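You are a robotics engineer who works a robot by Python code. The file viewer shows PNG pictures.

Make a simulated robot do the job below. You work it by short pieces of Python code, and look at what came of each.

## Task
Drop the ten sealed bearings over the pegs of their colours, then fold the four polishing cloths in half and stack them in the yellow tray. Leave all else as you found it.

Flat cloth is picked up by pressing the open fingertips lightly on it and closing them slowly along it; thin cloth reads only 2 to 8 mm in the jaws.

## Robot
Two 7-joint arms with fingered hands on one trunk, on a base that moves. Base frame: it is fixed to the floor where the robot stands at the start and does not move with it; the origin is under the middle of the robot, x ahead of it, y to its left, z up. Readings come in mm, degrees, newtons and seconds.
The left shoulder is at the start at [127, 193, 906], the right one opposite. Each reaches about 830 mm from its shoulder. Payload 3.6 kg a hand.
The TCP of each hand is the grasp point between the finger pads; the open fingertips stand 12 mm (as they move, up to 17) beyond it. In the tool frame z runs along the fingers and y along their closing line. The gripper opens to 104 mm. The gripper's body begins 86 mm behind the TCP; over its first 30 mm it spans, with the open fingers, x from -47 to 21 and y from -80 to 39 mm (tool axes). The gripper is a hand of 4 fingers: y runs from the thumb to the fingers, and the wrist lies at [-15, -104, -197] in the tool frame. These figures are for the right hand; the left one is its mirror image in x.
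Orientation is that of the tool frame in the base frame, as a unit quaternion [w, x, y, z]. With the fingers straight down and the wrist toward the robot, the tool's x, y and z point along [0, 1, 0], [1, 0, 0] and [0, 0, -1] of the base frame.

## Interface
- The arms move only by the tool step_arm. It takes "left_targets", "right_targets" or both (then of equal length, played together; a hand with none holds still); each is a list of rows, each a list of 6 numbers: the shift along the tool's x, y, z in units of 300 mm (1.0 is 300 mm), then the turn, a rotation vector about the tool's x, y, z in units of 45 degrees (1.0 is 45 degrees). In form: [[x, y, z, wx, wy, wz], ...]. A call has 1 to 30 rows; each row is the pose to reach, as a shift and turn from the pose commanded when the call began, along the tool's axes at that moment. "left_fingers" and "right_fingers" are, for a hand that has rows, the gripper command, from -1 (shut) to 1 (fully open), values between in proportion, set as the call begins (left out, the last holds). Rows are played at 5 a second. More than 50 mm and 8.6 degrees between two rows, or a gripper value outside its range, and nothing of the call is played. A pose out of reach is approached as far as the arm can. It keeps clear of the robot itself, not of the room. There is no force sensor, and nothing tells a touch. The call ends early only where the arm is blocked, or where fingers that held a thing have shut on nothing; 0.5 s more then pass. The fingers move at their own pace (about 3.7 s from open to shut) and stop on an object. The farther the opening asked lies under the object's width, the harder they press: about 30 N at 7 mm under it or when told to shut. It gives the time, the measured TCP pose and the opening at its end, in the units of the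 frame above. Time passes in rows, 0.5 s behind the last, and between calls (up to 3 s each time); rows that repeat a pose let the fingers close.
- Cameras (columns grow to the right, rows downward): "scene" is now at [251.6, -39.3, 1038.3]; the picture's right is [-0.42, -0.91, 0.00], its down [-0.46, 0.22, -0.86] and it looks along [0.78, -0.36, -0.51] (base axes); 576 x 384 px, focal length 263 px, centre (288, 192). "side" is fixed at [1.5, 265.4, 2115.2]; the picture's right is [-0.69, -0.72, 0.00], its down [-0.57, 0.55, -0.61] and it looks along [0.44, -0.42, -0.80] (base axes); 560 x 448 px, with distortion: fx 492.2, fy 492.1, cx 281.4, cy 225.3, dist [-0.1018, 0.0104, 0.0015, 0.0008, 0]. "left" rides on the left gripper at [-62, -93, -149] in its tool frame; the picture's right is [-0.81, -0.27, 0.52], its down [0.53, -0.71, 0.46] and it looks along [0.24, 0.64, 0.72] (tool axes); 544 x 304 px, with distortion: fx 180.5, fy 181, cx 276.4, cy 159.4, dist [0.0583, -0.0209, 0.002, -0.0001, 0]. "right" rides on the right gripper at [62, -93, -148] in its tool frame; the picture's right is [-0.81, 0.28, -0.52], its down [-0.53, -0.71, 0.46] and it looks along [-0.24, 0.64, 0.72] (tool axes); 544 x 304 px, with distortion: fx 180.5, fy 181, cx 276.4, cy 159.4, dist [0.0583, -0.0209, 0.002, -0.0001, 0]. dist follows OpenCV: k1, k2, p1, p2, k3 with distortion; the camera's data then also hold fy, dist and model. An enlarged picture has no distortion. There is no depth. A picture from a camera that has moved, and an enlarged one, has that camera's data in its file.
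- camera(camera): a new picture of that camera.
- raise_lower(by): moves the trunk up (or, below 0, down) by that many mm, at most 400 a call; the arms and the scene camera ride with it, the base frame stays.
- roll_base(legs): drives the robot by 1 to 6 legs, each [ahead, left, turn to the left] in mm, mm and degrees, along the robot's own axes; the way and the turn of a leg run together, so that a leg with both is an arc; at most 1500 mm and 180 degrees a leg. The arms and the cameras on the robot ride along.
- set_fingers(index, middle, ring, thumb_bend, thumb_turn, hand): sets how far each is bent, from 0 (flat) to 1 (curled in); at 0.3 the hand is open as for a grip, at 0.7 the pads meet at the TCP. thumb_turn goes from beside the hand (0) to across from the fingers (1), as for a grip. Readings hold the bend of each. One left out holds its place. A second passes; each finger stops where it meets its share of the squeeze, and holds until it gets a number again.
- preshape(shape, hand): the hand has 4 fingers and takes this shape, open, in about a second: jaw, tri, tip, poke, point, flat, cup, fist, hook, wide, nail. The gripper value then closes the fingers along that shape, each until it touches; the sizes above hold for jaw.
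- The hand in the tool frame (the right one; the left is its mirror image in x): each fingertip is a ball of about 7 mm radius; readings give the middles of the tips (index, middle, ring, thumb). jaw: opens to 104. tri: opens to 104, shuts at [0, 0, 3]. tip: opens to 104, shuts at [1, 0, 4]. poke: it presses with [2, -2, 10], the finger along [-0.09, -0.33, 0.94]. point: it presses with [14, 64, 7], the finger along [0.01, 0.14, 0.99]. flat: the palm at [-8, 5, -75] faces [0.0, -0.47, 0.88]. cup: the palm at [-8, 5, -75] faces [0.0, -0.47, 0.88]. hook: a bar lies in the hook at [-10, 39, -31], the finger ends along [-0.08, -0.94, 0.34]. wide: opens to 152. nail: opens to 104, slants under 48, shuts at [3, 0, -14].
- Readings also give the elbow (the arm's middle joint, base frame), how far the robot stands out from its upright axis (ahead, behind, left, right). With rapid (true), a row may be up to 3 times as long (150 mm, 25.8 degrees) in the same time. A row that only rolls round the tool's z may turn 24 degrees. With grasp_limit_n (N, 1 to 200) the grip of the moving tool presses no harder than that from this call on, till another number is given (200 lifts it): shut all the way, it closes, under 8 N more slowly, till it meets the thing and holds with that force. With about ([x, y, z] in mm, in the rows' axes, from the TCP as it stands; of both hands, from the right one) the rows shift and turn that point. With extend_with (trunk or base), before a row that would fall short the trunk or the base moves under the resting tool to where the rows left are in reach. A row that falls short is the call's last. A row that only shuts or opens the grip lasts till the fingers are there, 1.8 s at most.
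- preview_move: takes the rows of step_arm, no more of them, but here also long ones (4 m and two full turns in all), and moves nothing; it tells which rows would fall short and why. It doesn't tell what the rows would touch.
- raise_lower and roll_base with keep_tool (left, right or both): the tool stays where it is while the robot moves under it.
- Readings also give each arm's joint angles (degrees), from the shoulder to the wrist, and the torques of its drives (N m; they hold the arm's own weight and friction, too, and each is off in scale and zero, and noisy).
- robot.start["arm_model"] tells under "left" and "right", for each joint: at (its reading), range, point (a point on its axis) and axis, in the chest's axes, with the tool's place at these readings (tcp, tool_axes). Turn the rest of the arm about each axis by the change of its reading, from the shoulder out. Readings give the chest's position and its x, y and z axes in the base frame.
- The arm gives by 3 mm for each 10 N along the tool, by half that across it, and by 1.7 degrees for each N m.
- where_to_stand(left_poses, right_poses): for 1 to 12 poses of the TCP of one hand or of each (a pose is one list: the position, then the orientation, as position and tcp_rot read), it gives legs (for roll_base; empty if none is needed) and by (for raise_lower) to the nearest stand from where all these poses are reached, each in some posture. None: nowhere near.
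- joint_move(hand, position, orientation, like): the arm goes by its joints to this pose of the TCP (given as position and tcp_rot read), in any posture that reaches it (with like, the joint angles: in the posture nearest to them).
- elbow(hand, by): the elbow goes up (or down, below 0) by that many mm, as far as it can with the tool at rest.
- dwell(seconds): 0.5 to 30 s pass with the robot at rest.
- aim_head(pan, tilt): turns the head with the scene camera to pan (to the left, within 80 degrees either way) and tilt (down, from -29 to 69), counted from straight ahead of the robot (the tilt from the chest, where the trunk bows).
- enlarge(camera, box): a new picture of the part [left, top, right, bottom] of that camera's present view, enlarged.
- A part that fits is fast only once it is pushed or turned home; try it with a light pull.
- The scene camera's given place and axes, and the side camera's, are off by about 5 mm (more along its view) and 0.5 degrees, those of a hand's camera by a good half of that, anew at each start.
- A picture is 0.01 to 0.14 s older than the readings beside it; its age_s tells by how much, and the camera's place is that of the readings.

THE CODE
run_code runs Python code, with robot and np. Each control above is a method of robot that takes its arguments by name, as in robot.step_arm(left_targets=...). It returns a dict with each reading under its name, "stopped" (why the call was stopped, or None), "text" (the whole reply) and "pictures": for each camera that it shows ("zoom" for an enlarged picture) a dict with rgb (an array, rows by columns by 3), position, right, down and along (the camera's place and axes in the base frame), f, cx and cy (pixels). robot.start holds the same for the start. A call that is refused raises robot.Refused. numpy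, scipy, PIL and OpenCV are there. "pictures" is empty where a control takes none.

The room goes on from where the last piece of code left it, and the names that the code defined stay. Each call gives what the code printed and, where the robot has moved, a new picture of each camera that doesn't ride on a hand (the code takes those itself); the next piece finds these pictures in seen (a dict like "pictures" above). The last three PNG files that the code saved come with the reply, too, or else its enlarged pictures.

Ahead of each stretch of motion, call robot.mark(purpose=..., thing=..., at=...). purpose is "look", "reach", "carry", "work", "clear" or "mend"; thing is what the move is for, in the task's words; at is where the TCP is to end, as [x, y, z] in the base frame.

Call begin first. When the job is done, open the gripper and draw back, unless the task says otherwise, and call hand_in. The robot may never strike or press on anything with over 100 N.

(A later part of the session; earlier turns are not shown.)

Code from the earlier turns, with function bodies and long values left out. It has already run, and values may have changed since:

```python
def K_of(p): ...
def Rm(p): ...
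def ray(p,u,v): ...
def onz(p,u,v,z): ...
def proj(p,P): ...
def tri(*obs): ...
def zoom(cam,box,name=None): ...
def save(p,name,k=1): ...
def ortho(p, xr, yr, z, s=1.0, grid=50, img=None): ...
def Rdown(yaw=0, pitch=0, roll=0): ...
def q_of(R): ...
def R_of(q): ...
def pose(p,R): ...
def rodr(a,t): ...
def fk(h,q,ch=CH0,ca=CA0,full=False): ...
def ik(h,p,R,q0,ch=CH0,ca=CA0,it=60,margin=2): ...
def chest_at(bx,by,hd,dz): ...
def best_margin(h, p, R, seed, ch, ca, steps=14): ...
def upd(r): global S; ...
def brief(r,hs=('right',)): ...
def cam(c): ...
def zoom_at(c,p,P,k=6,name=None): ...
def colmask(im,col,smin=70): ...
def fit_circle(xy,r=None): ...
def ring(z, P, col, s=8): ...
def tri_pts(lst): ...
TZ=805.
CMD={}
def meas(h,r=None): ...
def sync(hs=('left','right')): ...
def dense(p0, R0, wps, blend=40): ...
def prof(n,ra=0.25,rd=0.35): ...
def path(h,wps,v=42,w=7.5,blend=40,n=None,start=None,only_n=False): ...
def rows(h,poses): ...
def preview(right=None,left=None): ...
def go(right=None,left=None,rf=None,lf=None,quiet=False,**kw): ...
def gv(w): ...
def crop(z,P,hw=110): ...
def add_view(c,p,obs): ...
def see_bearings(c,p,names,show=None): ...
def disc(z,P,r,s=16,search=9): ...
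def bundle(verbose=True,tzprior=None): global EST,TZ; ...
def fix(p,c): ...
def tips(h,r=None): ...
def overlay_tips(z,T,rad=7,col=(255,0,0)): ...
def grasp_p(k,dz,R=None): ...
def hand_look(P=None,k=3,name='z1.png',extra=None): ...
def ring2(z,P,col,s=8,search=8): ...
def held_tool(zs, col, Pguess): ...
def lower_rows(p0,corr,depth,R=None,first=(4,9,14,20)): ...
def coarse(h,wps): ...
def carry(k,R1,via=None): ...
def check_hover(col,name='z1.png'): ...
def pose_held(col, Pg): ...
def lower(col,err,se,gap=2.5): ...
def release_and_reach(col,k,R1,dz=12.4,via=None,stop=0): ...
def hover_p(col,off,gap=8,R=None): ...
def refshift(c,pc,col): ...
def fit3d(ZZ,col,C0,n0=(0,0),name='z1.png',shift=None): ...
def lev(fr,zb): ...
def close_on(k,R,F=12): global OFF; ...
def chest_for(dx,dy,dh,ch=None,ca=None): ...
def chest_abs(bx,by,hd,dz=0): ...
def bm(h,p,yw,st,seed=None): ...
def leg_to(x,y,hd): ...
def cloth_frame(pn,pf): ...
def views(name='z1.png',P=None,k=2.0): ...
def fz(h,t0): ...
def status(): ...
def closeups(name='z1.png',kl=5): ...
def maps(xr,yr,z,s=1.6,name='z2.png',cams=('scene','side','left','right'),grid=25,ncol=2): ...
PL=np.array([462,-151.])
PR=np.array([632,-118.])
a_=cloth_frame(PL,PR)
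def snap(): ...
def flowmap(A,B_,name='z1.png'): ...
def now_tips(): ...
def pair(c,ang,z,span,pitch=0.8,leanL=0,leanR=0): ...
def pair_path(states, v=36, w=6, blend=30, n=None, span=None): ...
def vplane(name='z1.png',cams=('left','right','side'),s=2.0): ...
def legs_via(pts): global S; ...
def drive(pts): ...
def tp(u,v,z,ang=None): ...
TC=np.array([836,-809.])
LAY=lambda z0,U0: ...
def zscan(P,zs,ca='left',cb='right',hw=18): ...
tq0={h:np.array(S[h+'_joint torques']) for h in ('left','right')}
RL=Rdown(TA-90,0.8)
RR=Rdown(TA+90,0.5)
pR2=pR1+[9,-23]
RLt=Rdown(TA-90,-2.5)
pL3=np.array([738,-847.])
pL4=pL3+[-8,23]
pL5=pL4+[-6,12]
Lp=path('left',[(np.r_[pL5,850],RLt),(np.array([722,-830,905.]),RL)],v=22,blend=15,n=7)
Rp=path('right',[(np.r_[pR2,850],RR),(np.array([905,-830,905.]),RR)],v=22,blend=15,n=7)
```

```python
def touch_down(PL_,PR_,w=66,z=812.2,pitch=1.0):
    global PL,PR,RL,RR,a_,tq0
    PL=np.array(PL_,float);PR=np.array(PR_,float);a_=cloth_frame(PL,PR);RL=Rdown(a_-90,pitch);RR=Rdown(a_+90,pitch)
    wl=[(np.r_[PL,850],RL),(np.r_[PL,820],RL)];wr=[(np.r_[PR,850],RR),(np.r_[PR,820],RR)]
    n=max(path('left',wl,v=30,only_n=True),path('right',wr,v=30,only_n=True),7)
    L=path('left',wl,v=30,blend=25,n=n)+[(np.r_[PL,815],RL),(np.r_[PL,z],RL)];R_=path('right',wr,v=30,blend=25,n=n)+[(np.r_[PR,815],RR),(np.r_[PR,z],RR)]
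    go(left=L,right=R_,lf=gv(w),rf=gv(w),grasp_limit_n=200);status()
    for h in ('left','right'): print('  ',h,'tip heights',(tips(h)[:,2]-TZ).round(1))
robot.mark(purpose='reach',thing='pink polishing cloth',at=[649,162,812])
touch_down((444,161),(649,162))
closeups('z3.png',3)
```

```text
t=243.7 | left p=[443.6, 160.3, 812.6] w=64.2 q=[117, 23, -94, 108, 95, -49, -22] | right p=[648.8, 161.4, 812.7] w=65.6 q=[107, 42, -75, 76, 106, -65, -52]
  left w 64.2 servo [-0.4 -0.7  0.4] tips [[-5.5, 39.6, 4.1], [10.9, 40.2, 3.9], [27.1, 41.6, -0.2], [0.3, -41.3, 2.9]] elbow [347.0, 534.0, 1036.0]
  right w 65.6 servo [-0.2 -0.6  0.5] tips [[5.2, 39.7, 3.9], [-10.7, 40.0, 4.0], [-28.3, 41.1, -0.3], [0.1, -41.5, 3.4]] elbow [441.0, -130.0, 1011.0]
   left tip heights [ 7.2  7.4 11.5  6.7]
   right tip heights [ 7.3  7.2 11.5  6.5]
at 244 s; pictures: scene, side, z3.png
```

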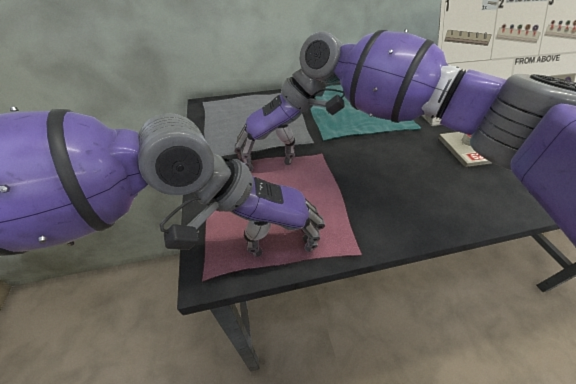

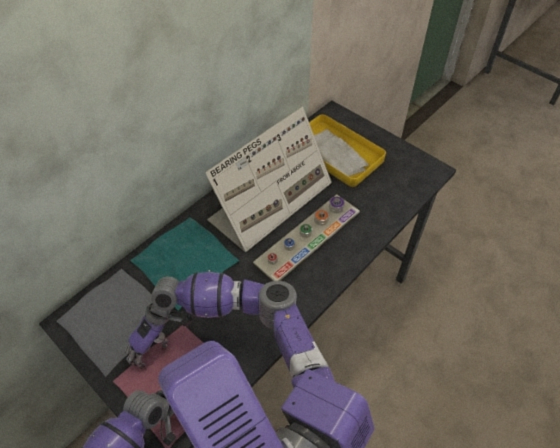

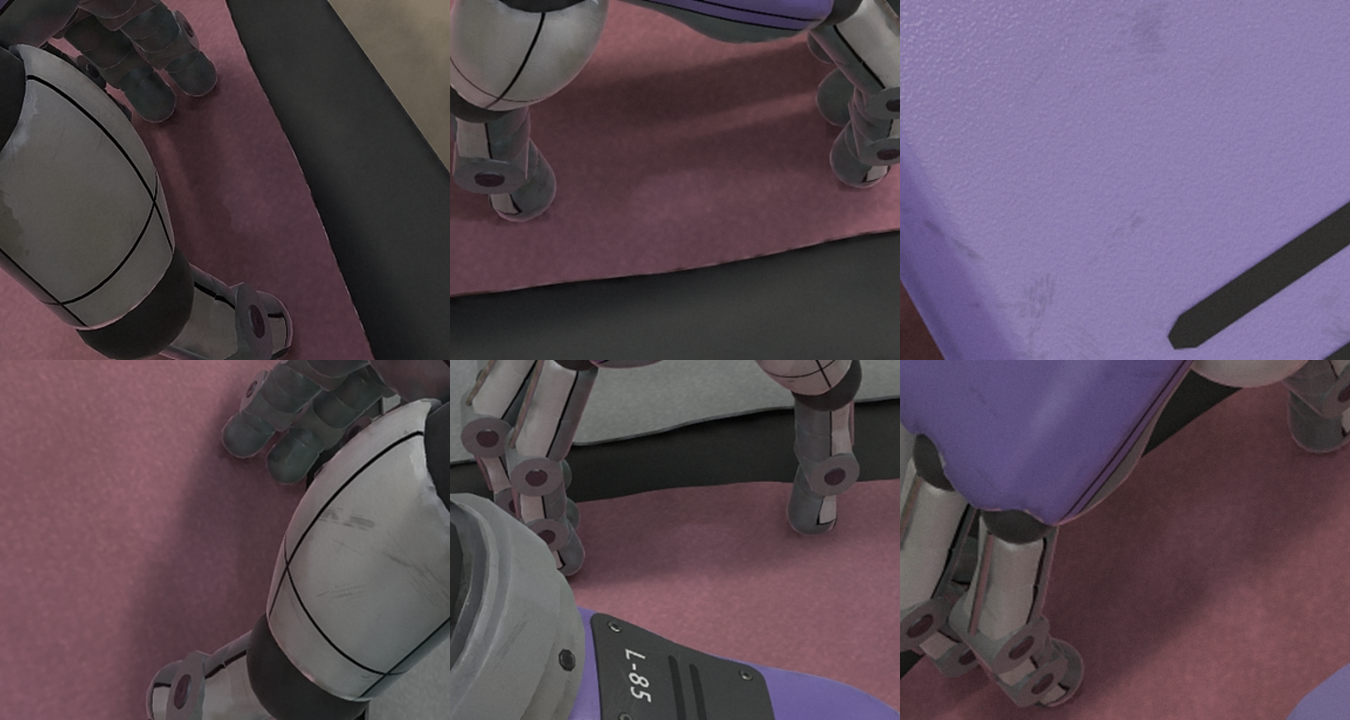

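```python
def pinch(zp=811.4,w=3):
    zs_=[zp]*6+[zp+0.5,zp+1.0]+[zp+1.4]*3
    r=go(left=[(np.r_[PL,z],RL) for z in zs_],right=[(np.r_[PR,z],RR) for z in zs_],lf=gv(w),rf=gv(w),grasp_limit_n=200);status()
robot.mark(purpose='work',thing='pink polishing cloth',at=[649,162,812])
pinch()
closeups('z3.png',3.5)
maps((380,720),(0,340),TZ+1,2.0,'z2.png',cams=('scene','side','left','right'),grid=25)
now_tips();
```

```text
t=248.3 | left p=[444.1, 160.2, 813.2] w=0.0 q=[117, 23, -94, 108, 95, -49, -22] | right p=[648.3, 161.8, 813.4] w=0.0 q=[107, 42, -75, 76, 106, -65, -52]
  left w 0.0 servo [ 0.1 -0.8  0.4] tips [[-6.5, -0.2, 2.9], [11.2, 1.9, 3.9], [28.2, 1.0, 0.9], [0.8, -15.4, 3.6]] elbow [347.0, 534.0, 1036.0]
  right w 0.0 servo [-0.7 -0.2  0.6] tips [[6.4, -0.4, 2.3], [-11.3, 1.0, 3.6], [-27.6, 0.2, -0.6], [-0.9, -15.3, 3.6]] elbow [441.0, -130.0, 1011.0]
left [[-6.0, 1.0, 3.0], [11.0, 3.0, 4.0], [28.0, 1.0, 1.0], [1.0, -14.0, 5.0]]
right [[6.0, -1.0, 3.0], [-11.0, 1.0, 4.0], [-28.0, -0.0, -0.0], [0.0, -16.0, 4.0]]
at 248 s; pictures: scene, side, z3.png, z2.png
```

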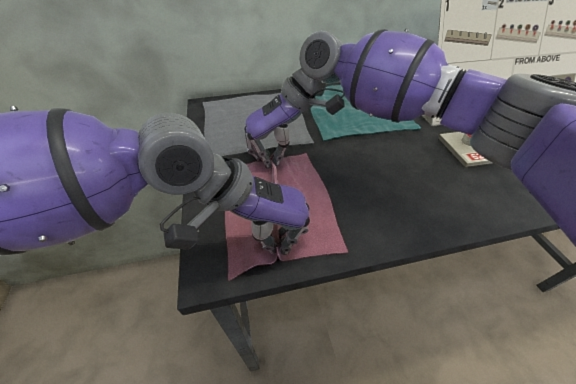

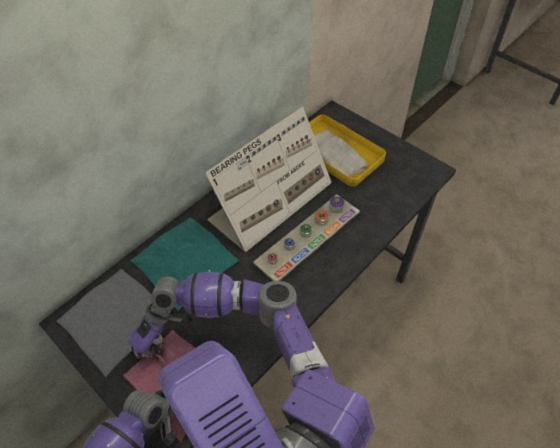

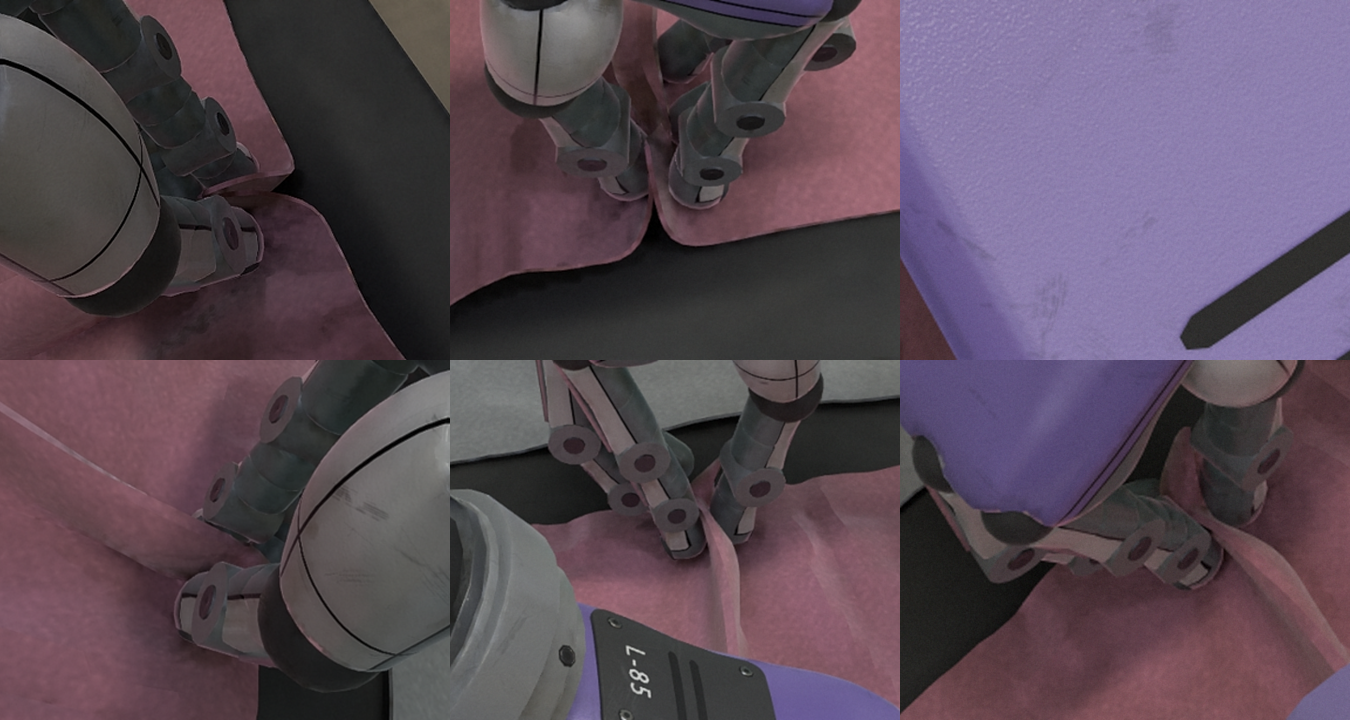

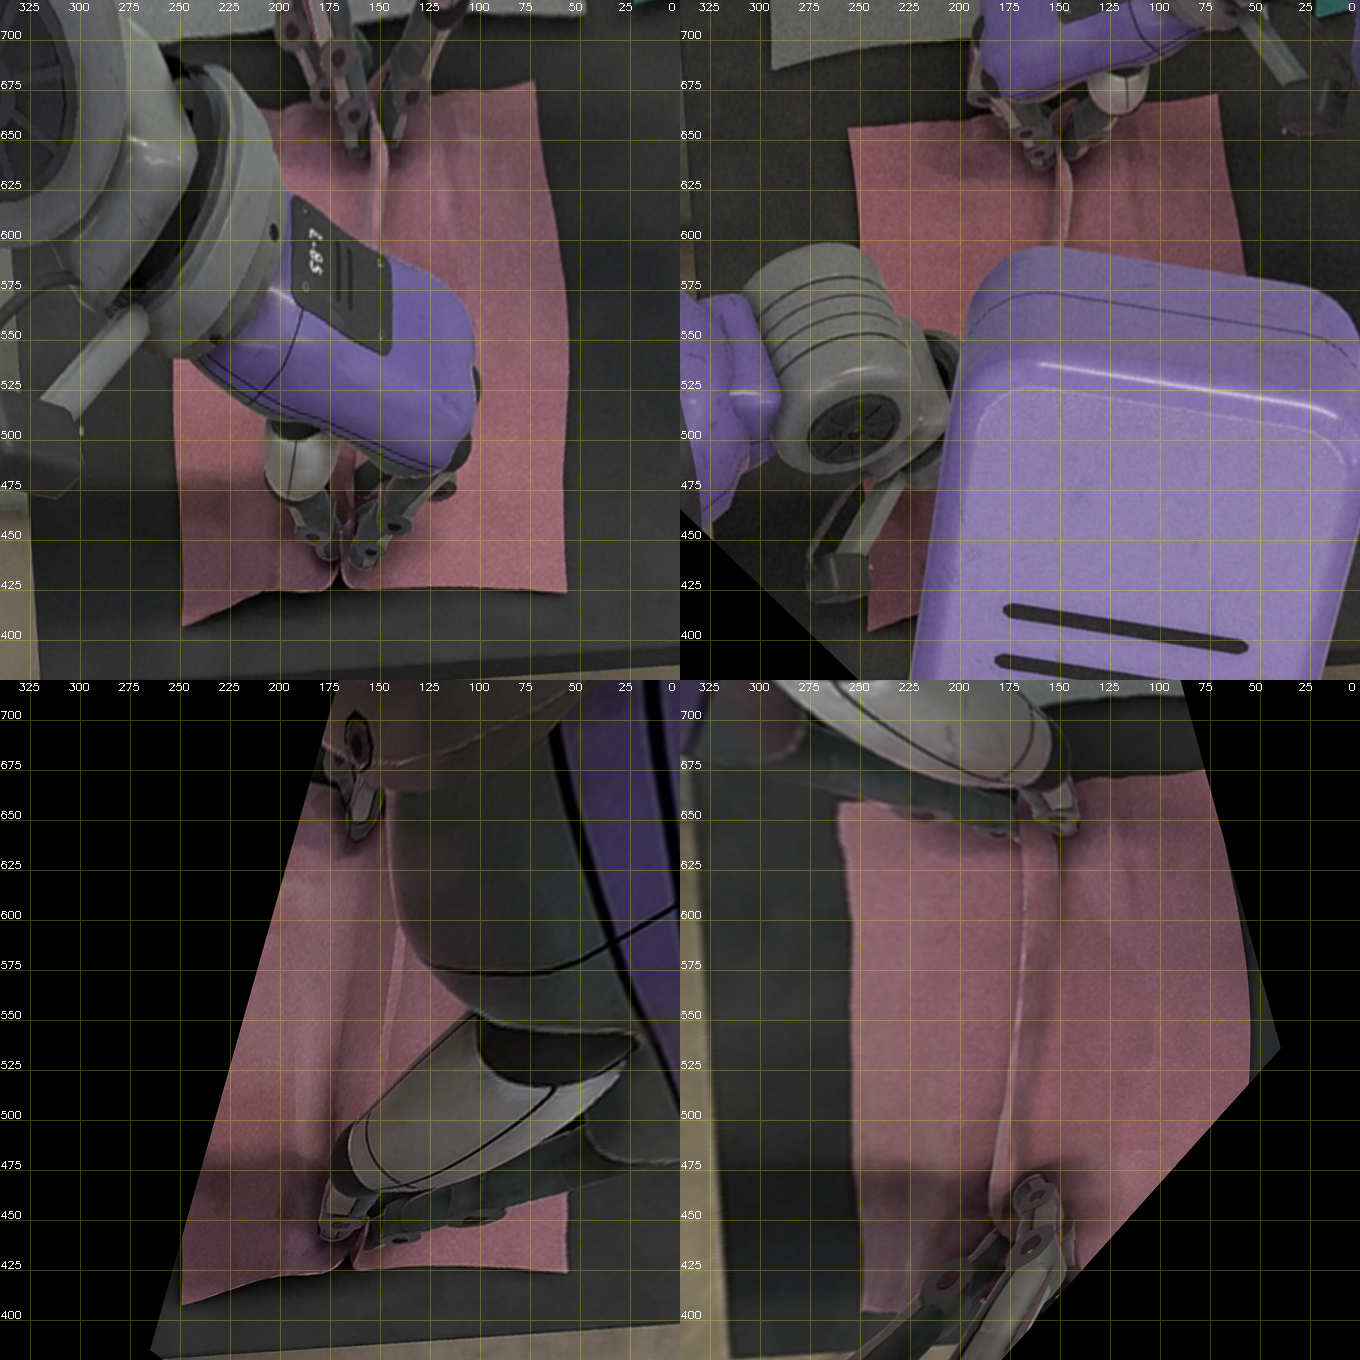

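```python
RLt=Rdown(a_-90,-3);RRt=Rdown(a_+90,-3)
PL2=np.array([445,157.5]);PR2=np.array([647,159.5])
robot.mark(purpose='mend',thing='pink polishing cloth',at=[647,160,813])
L=[(np.r_[PL,815.5],RL),(np.r_[PL,816],RL),(np.r_[(PL+PL2)/2,816.5],RLt),(np.r_[PL2,816.5],RLt),(np.r_[PL2,816.5],RLt),(np.r_[PL2,816.5],RLt),(np.r_[PL2,813.6],RLt)]
R_=[(np.r_[PR,815.5],RR),(np.r_[PR,816],RR),(np.r_[(PR+PR2)/2,816.5],RRt),(np.r_[PR2,816.5],RRt),(np.r_[PR2,816.5],RRt),(np.r_[PR2,816.5],RRt),(np.r_[PR2,813.6],RRt)]
go(left=L,right=R_,lf=gv(30),rf=gv(21));status()
for h in ('left','right'): print('  ',h,(tips(h)-[0,0,TZ]).round(1).tolist())
closeups('z3.png',3.5)
maps((380,720),(0,340),TZ+1,2.0,'z2.png',cams=('scene','side','left','right'),grid=25)
```

```text
t=250.0 | left p=[444.8, 156.6, 813.8] w=28.4 q=[119, 20, -95, 107, 94, -52, -19] | right p=[646.8, 158.8, 813.5] w=20.4 q=[110, 42, -78, 77, 104, -66, -49]
  left w 28.4 servo [-0.2 -0.9  0.2] tips [[-6.6, 22.0, 4.0], [10.9, 21.6, 3.8], [28.2, 23.3, -0.1], [0.5, -23.0, 3.4]] elbow [357.0, 520.0, 1045.0]
  right w 20.4 servo [-0.2 -0.7 -0.1] tips [[6.4, 17.2, 3.7], [-11.2, 17.7, 3.8], [-27.4, 17.7, 0.1], [0.3, -18.1, 2.8]] elbow [445.0, -127.0, 1021.0]
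   left [[438.3, 134.8, 6.5], [455.8, 135.3, 6.8], [473.1, 133.4, 10.7], [445.2, 179.7, 9.4]]
   right [[640.3, 175.8, 6.8], [657.9, 176.4, 6.7], [674.1, 176.6, 10.4], [646.6, 140.6, 9.5]]
at 250 s; pictures: scene, side, z3.png, z2.png
```

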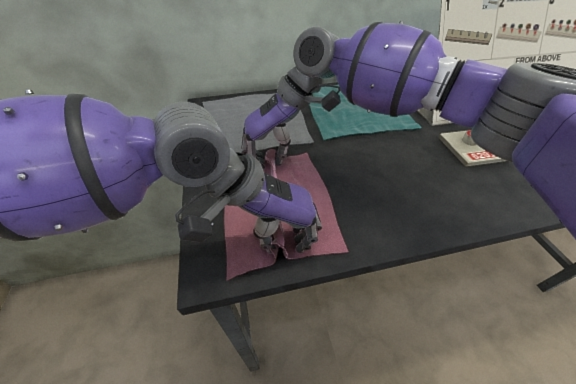

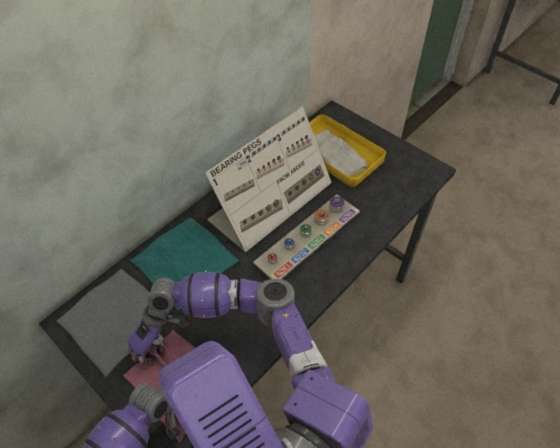

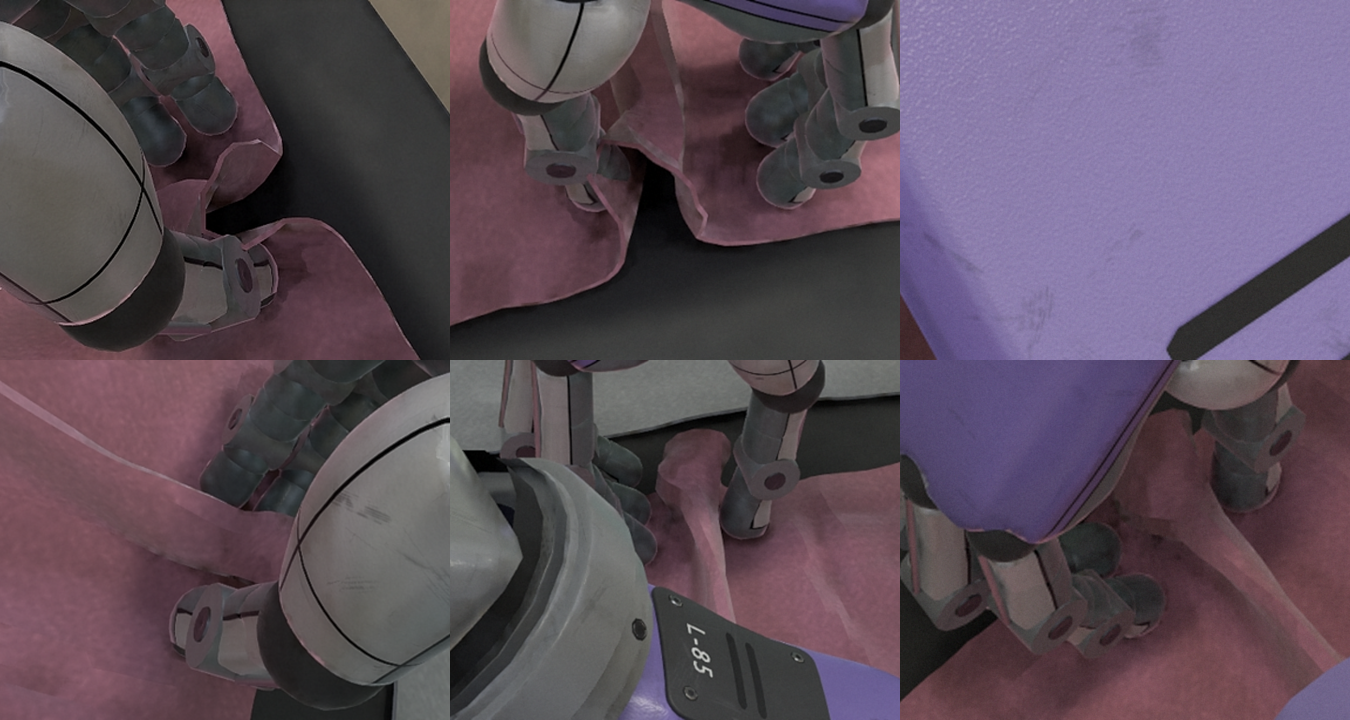

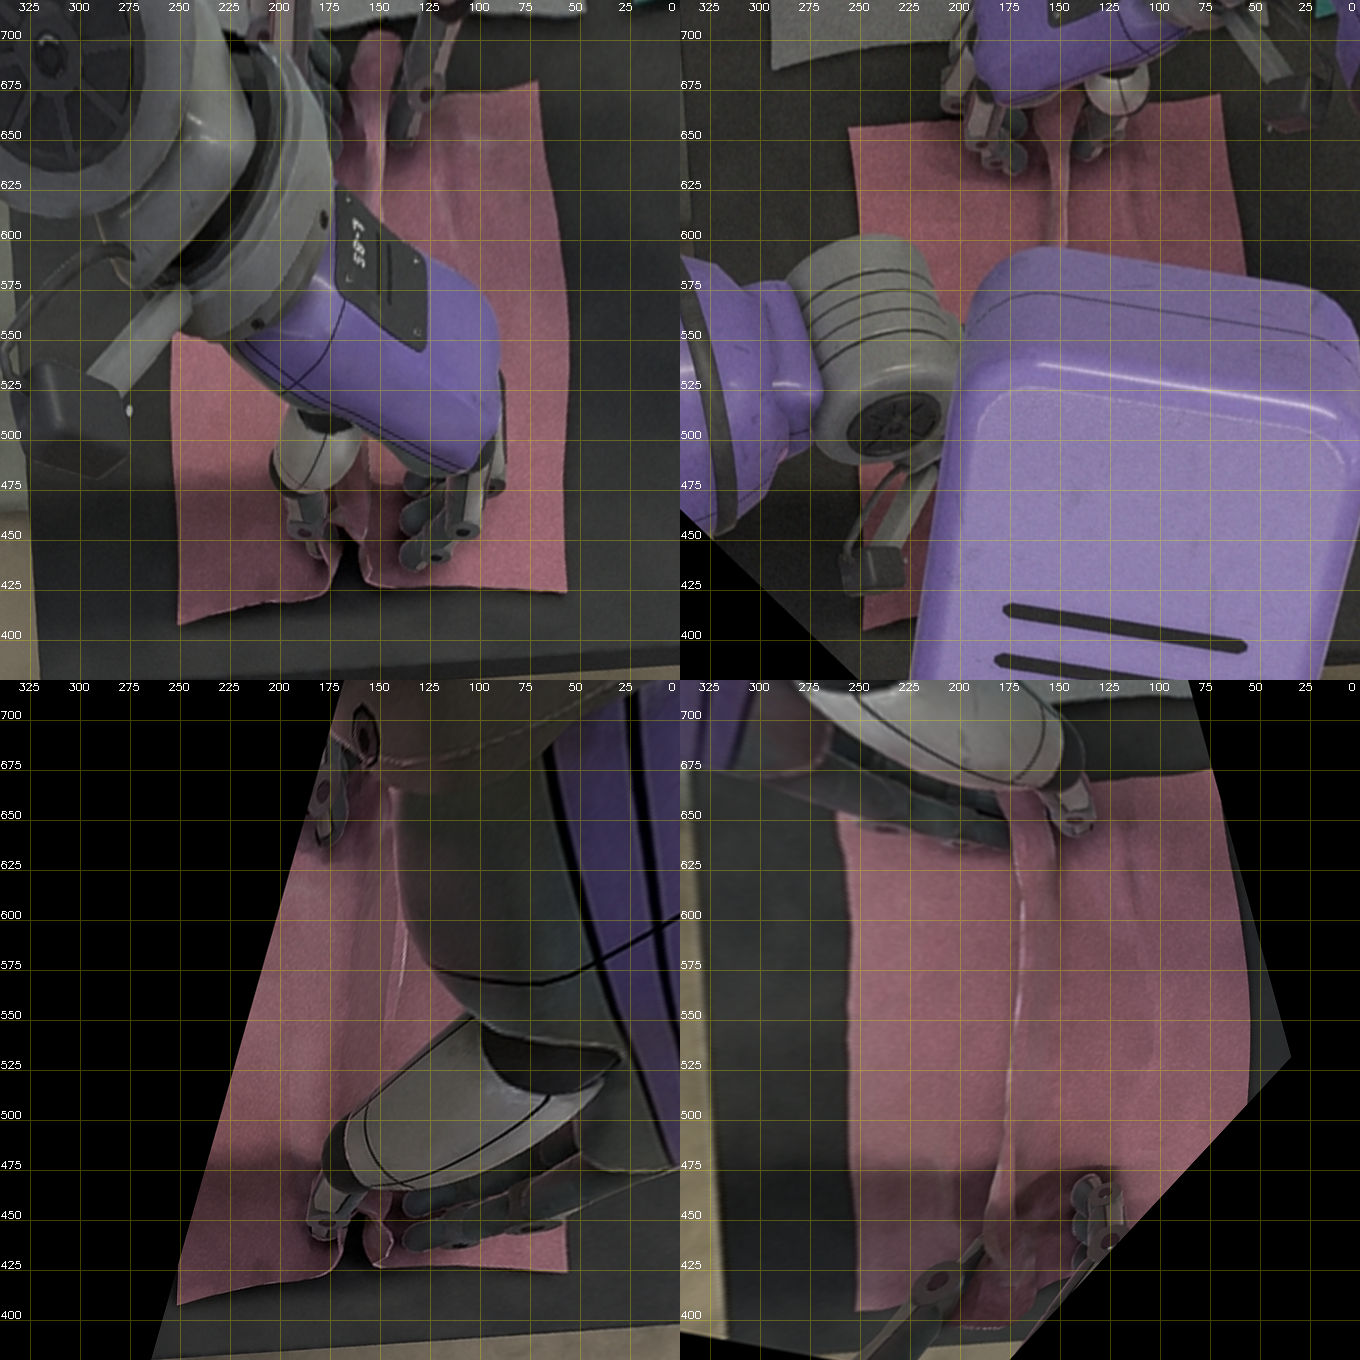

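```python
r=go(left=[(np.r_[PL2,812.4],RLt)],right=[(np.r_[PR2,812.3],RRt)],quiet=True);status()
zs_=[812.3]*5
r=go(left=[(np.r_[PL2,z],RLt) for z in zs_],right=[(np.r_[PR2,z-0.1],RRt) for z in zs_],lf=gv(3),rf=gv(3));status()
for h in ('left','right'): print('  ',h,(tips(h)-[0,0,TZ]).round(1).tolist())
closeups('z3.png',3.5)
maps((380,720),(0,340),TZ+1,2.0,'z2.png',cams=('scene','side','left','right'),grid=25)
now_tips();
```

```text
left w 29.8 servo [-0.3 -1.1  1.1] tips [[-6.6, 22.0, 4.0], [10.9, 21.9, 2.6], [28.2, 23.3, -0.1], [0.5, -23.0, 3.4]] elbow [357.0, 520.0, 1045.0]
  right w 20.4 servo [-0.3 -0.5  1. ] tips [[6.4, 17.2, 3.7], [-11.0, 16.6, 3.8], [-27.4, 17.7, 0.1], [0.3, -18.1, 2.8]] elbow [445.0, -127.0, 1020.0]
t=253.0 | left p=[445.1, 156.4, 812.9] w=5.0 q=[119, 20, -95, 107, 94, -52, -19] | right p=[647.2, 158.7, 812.9] w=2.8 q=[110, 42, -78, 77, 104, -66, -49]
  left w 5.0 servo [ 0.1 -1.1  0.6] tips [[-6.0, 9.0, 4.0], [10.8, 8.5, 3.2], [28.3, 2.9, 0.8], [-0.8, -5.0, 1.6]] elbow [357.0, 520.0, 1045.0]
  right w 2.8 servo [ 0.2 -0.8  0.7] tips [[5.6, 7.8, 3.3], [-11.0, 8.4, 2.7], [-26.8, 4.0, 0.1], [0.1, -6.7, 1.1]] elbow [445.0, -126.0, 1020.0]
   left [[439.2, 147.6, 6.3], [455.9, 148.1, 7.2], [473.4, 153.7, 9.9], [444.3, 161.5, 9.4]]
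   right [[641.6, 166.3, 7.1], [658.2, 167.0, 7.7], [674.0, 162.9, 10.5], [647.1, 152.0, 10.0]]
left [[-6.0, 11.0, 4.0], [11.0, 9.0, 3.0], [28.0, 5.0, 0.0], [-1.0, -4.0, 2.0]]
right [[6.0, 8.0, 4.0], [-11.0, 8.0, 3.0], [-27.0, 3.0, 0.0], [0.0, -7.0, 3.0]]
at 253 s; pictures: scene, side, z3.png, z2.png
```

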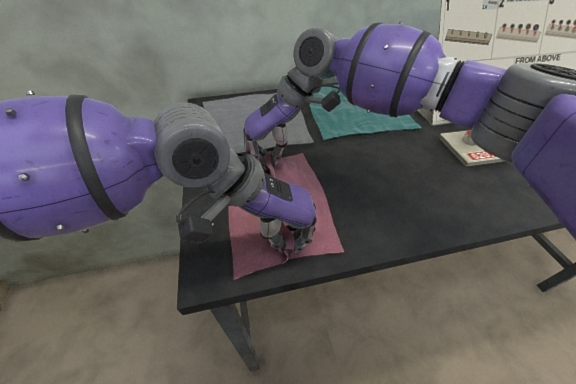

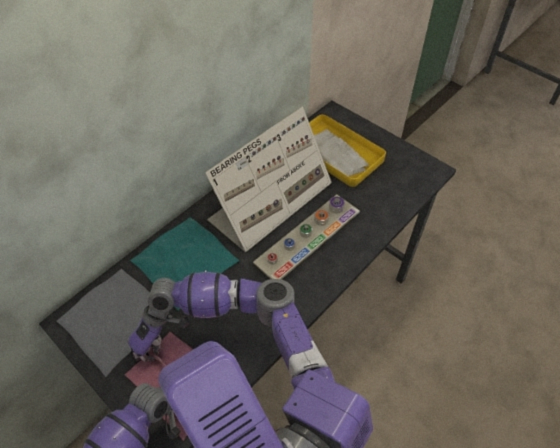

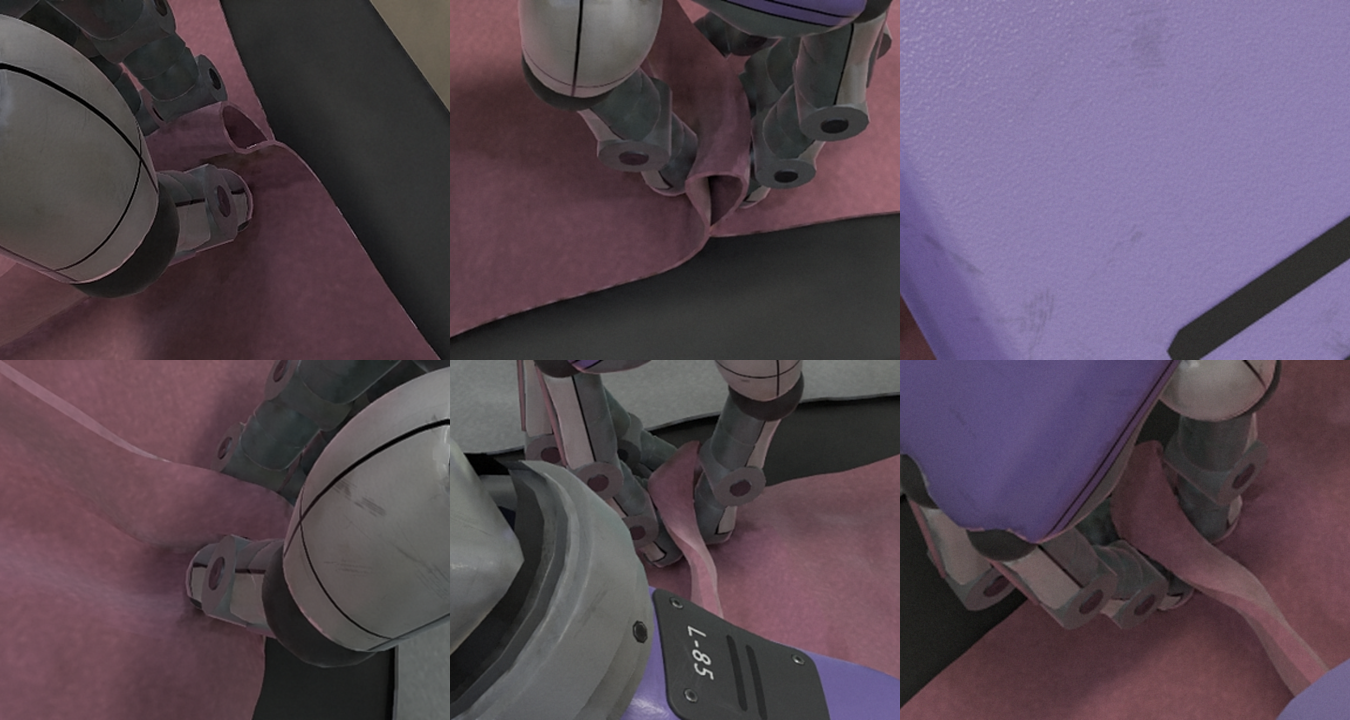

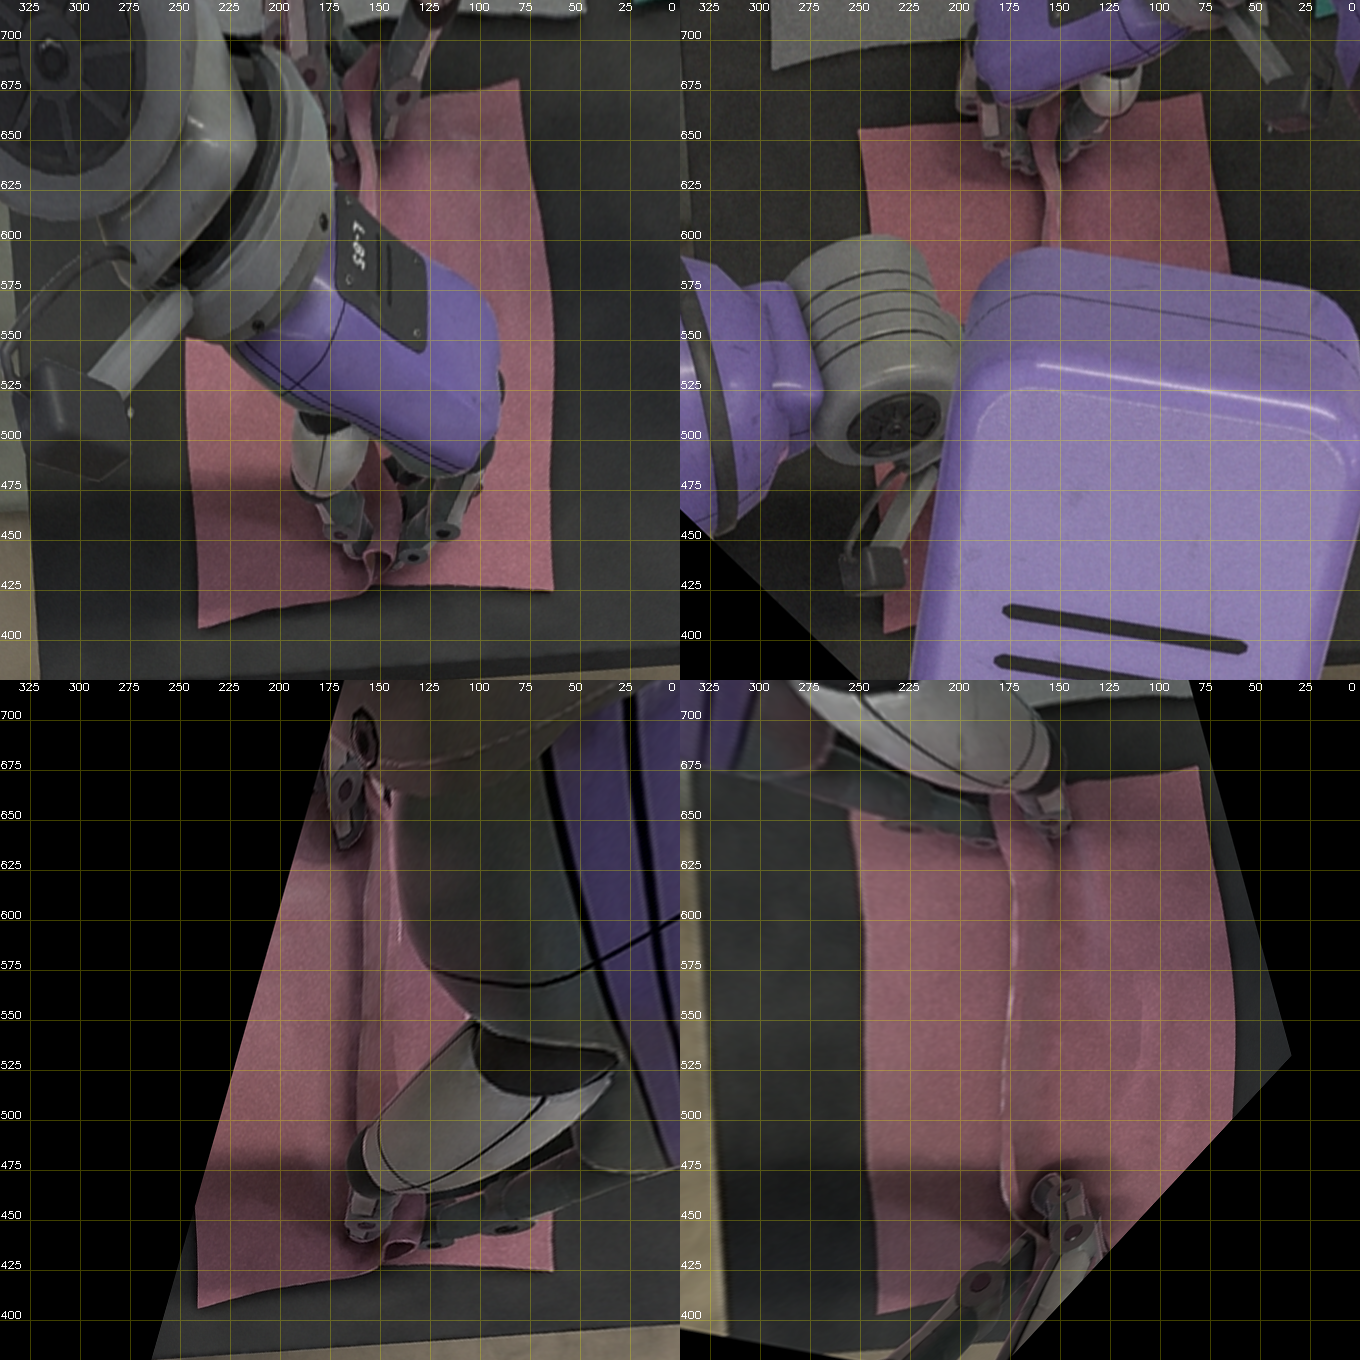

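```python
robot.mark(purpose='work',thing='pink polishing cloth',at=[660,150,1000])
def lift_pair(z1=1000,dxy=(15,-15),ang=0.0):
    pl,Rl=CMD['left'];pr,Rr=CMD['right'];c=(pl+pr)/2;a0=cloth_frame(pl[:2],pr[:2])
    pre=[(np.r_[pl[:2],z],Rdown(a0-90,pt)) for z,pt in ((816,-2),(823,-0.5),(835,0.5))];pre_r=[(np.r_[pr[:2],z],Rdown(a0+90,pt)) for z,pt in ((816,-2),(823,-0.5),(835,0.5))]
    keep=dict(CMD);CMD['left']=pre[-1];CMD['right']=pre_r[-1]
    pp=pair_path([(c[0],c[1],920,a0),(c[0]+dxy[0],c[1]+dxy[1],z1,ang)],v=26);CMD.update(keep)
    go(left=pre+pp['left'],right=pre_r+pp['right']);status()
lift_pair()
views('z1.png',k=1.3,P=(meas('left')[0]+meas('right')[0])/2-[0,0,60])
```

```text
t=255.9 | left p=[460.1, 142.4, 1000.2] w=0.6 q=[134, 17, -80, 99, 114, -66, -20] | right p=[662.0, 142.8, 999.7] w=0.8 q=[127, 41, -71, 69, 112, -84, -46]
  left w 0.6 servo [ 0.1 -1.1  0.2] tips [[-6.0, 9.0, 4.0], [10.5, 7.1, 3.9], [27.9, 3.4, -0.1], [0.0, -6.9, 3.3]] elbow [359.0, 506.0, 1134.0]
  right w 0.8 servo [-0.  -0.7 -0.3] tips [[5.6, 7.8, 3.3], [-11.5, 6.3, 3.4], [-26.6, 3.4, 0.2], [-0.9, -7.2, 2.7]] elbow [452.0, -119.0, 1099.0]
at 257 s; pictures: scene, side, z1.png
```

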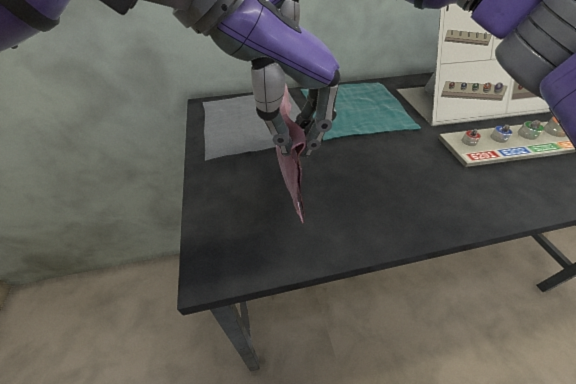

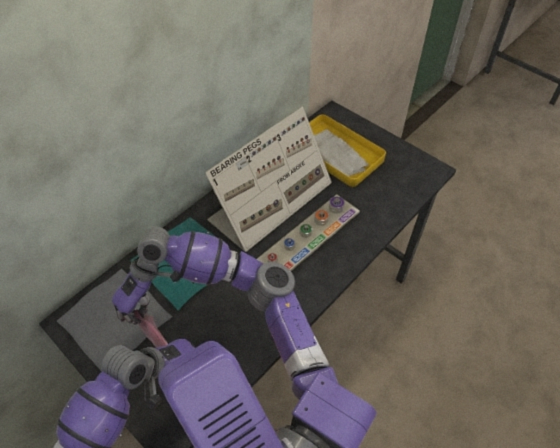

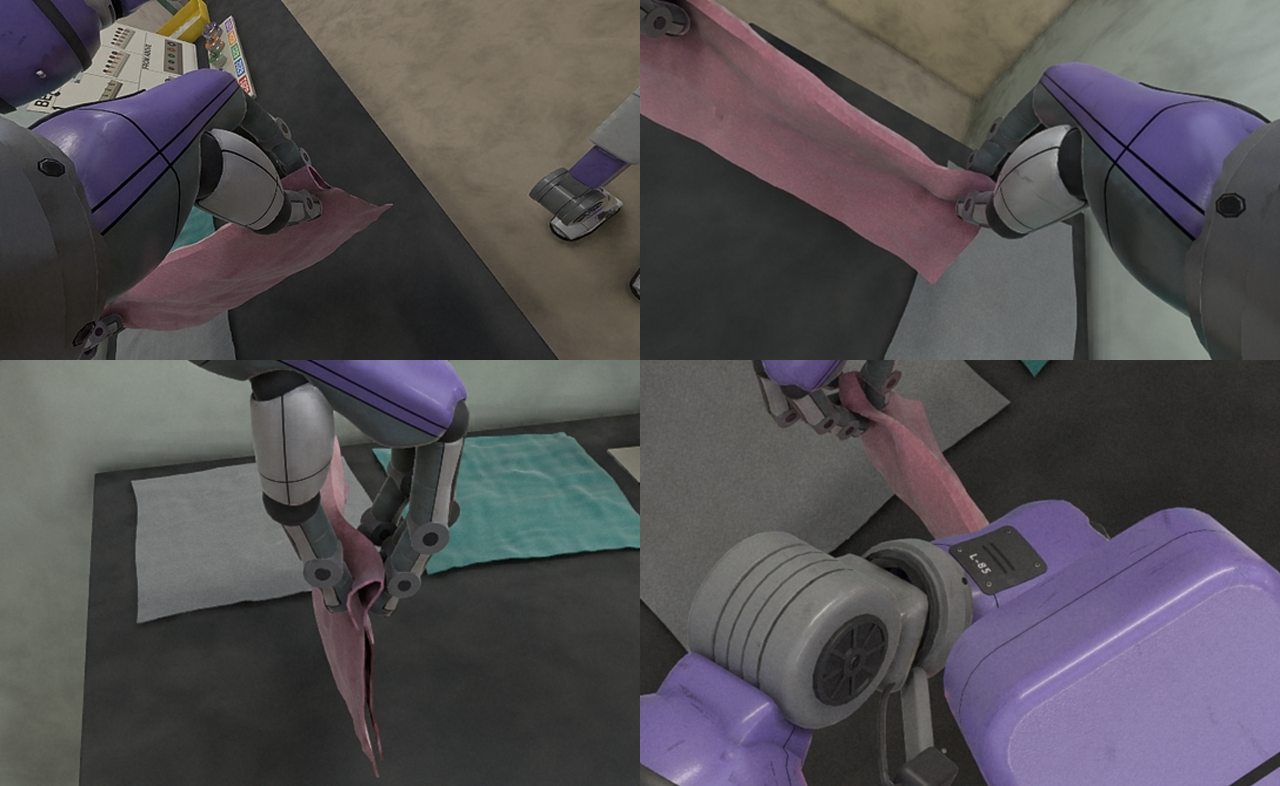

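```python
sd=fix(cam('side'),'side');print('feet then',[onz(sd,*uv,20).round() for uv in ((378,353),(412,367),(410,322),(430,335))])
robot.mark(purpose='carry',thing='pink polishing cloth',at=[930,-810,1000])
r=drive([(78,-745,12.0),(304,-780,12.0)]);status()
views('z1.png',k=1.3,P=(meas('left')[0]+meas('right')[0])/2-[0,0,120])
maps((640,1040),(-950,-670),808,1.7,'z2.png',cams=('scene','left','right'),grid=50,ncol=3)
```

```text
feet then [array([ 339., -645.,   20.]), array([ 190., -703.,   20.]), array([ 333., -872.,   20.]), array([ 227., -886.,   20.])]
t=266.5 | left p=[735.4, -791.2, 999.7] w=0.0 q=[134, 17, -80, 99, 114, -66, -20] | right p=[937.2, -788.6, 999.5] w=0.8 q=[127, 41, -71, 69, 112, -84, -46]
  base [314.2, -768.1, 13.5]
  left w 0.0 servo [0. 0. 0.] tips [[-6.0, 9.0, 4.0], [10.5, 7.1, 3.9], [27.9, 3.4, -0.1], [0.0, -6.9, 3.3]] elbow [629.0, -429.0, 1134.0]
  right w 0.8 servo [0. 0. 0.] tips [[5.6, 7.8, 3.3], [-11.5, 6.3, 3.4], [-26.6, 3.4, 0.2], [-0.9, -7.2, 2.7]] elbow [730.0, -1053.0, 1099.0]
at 268 s; pictures: scene, side, z1.png, z2.png
```

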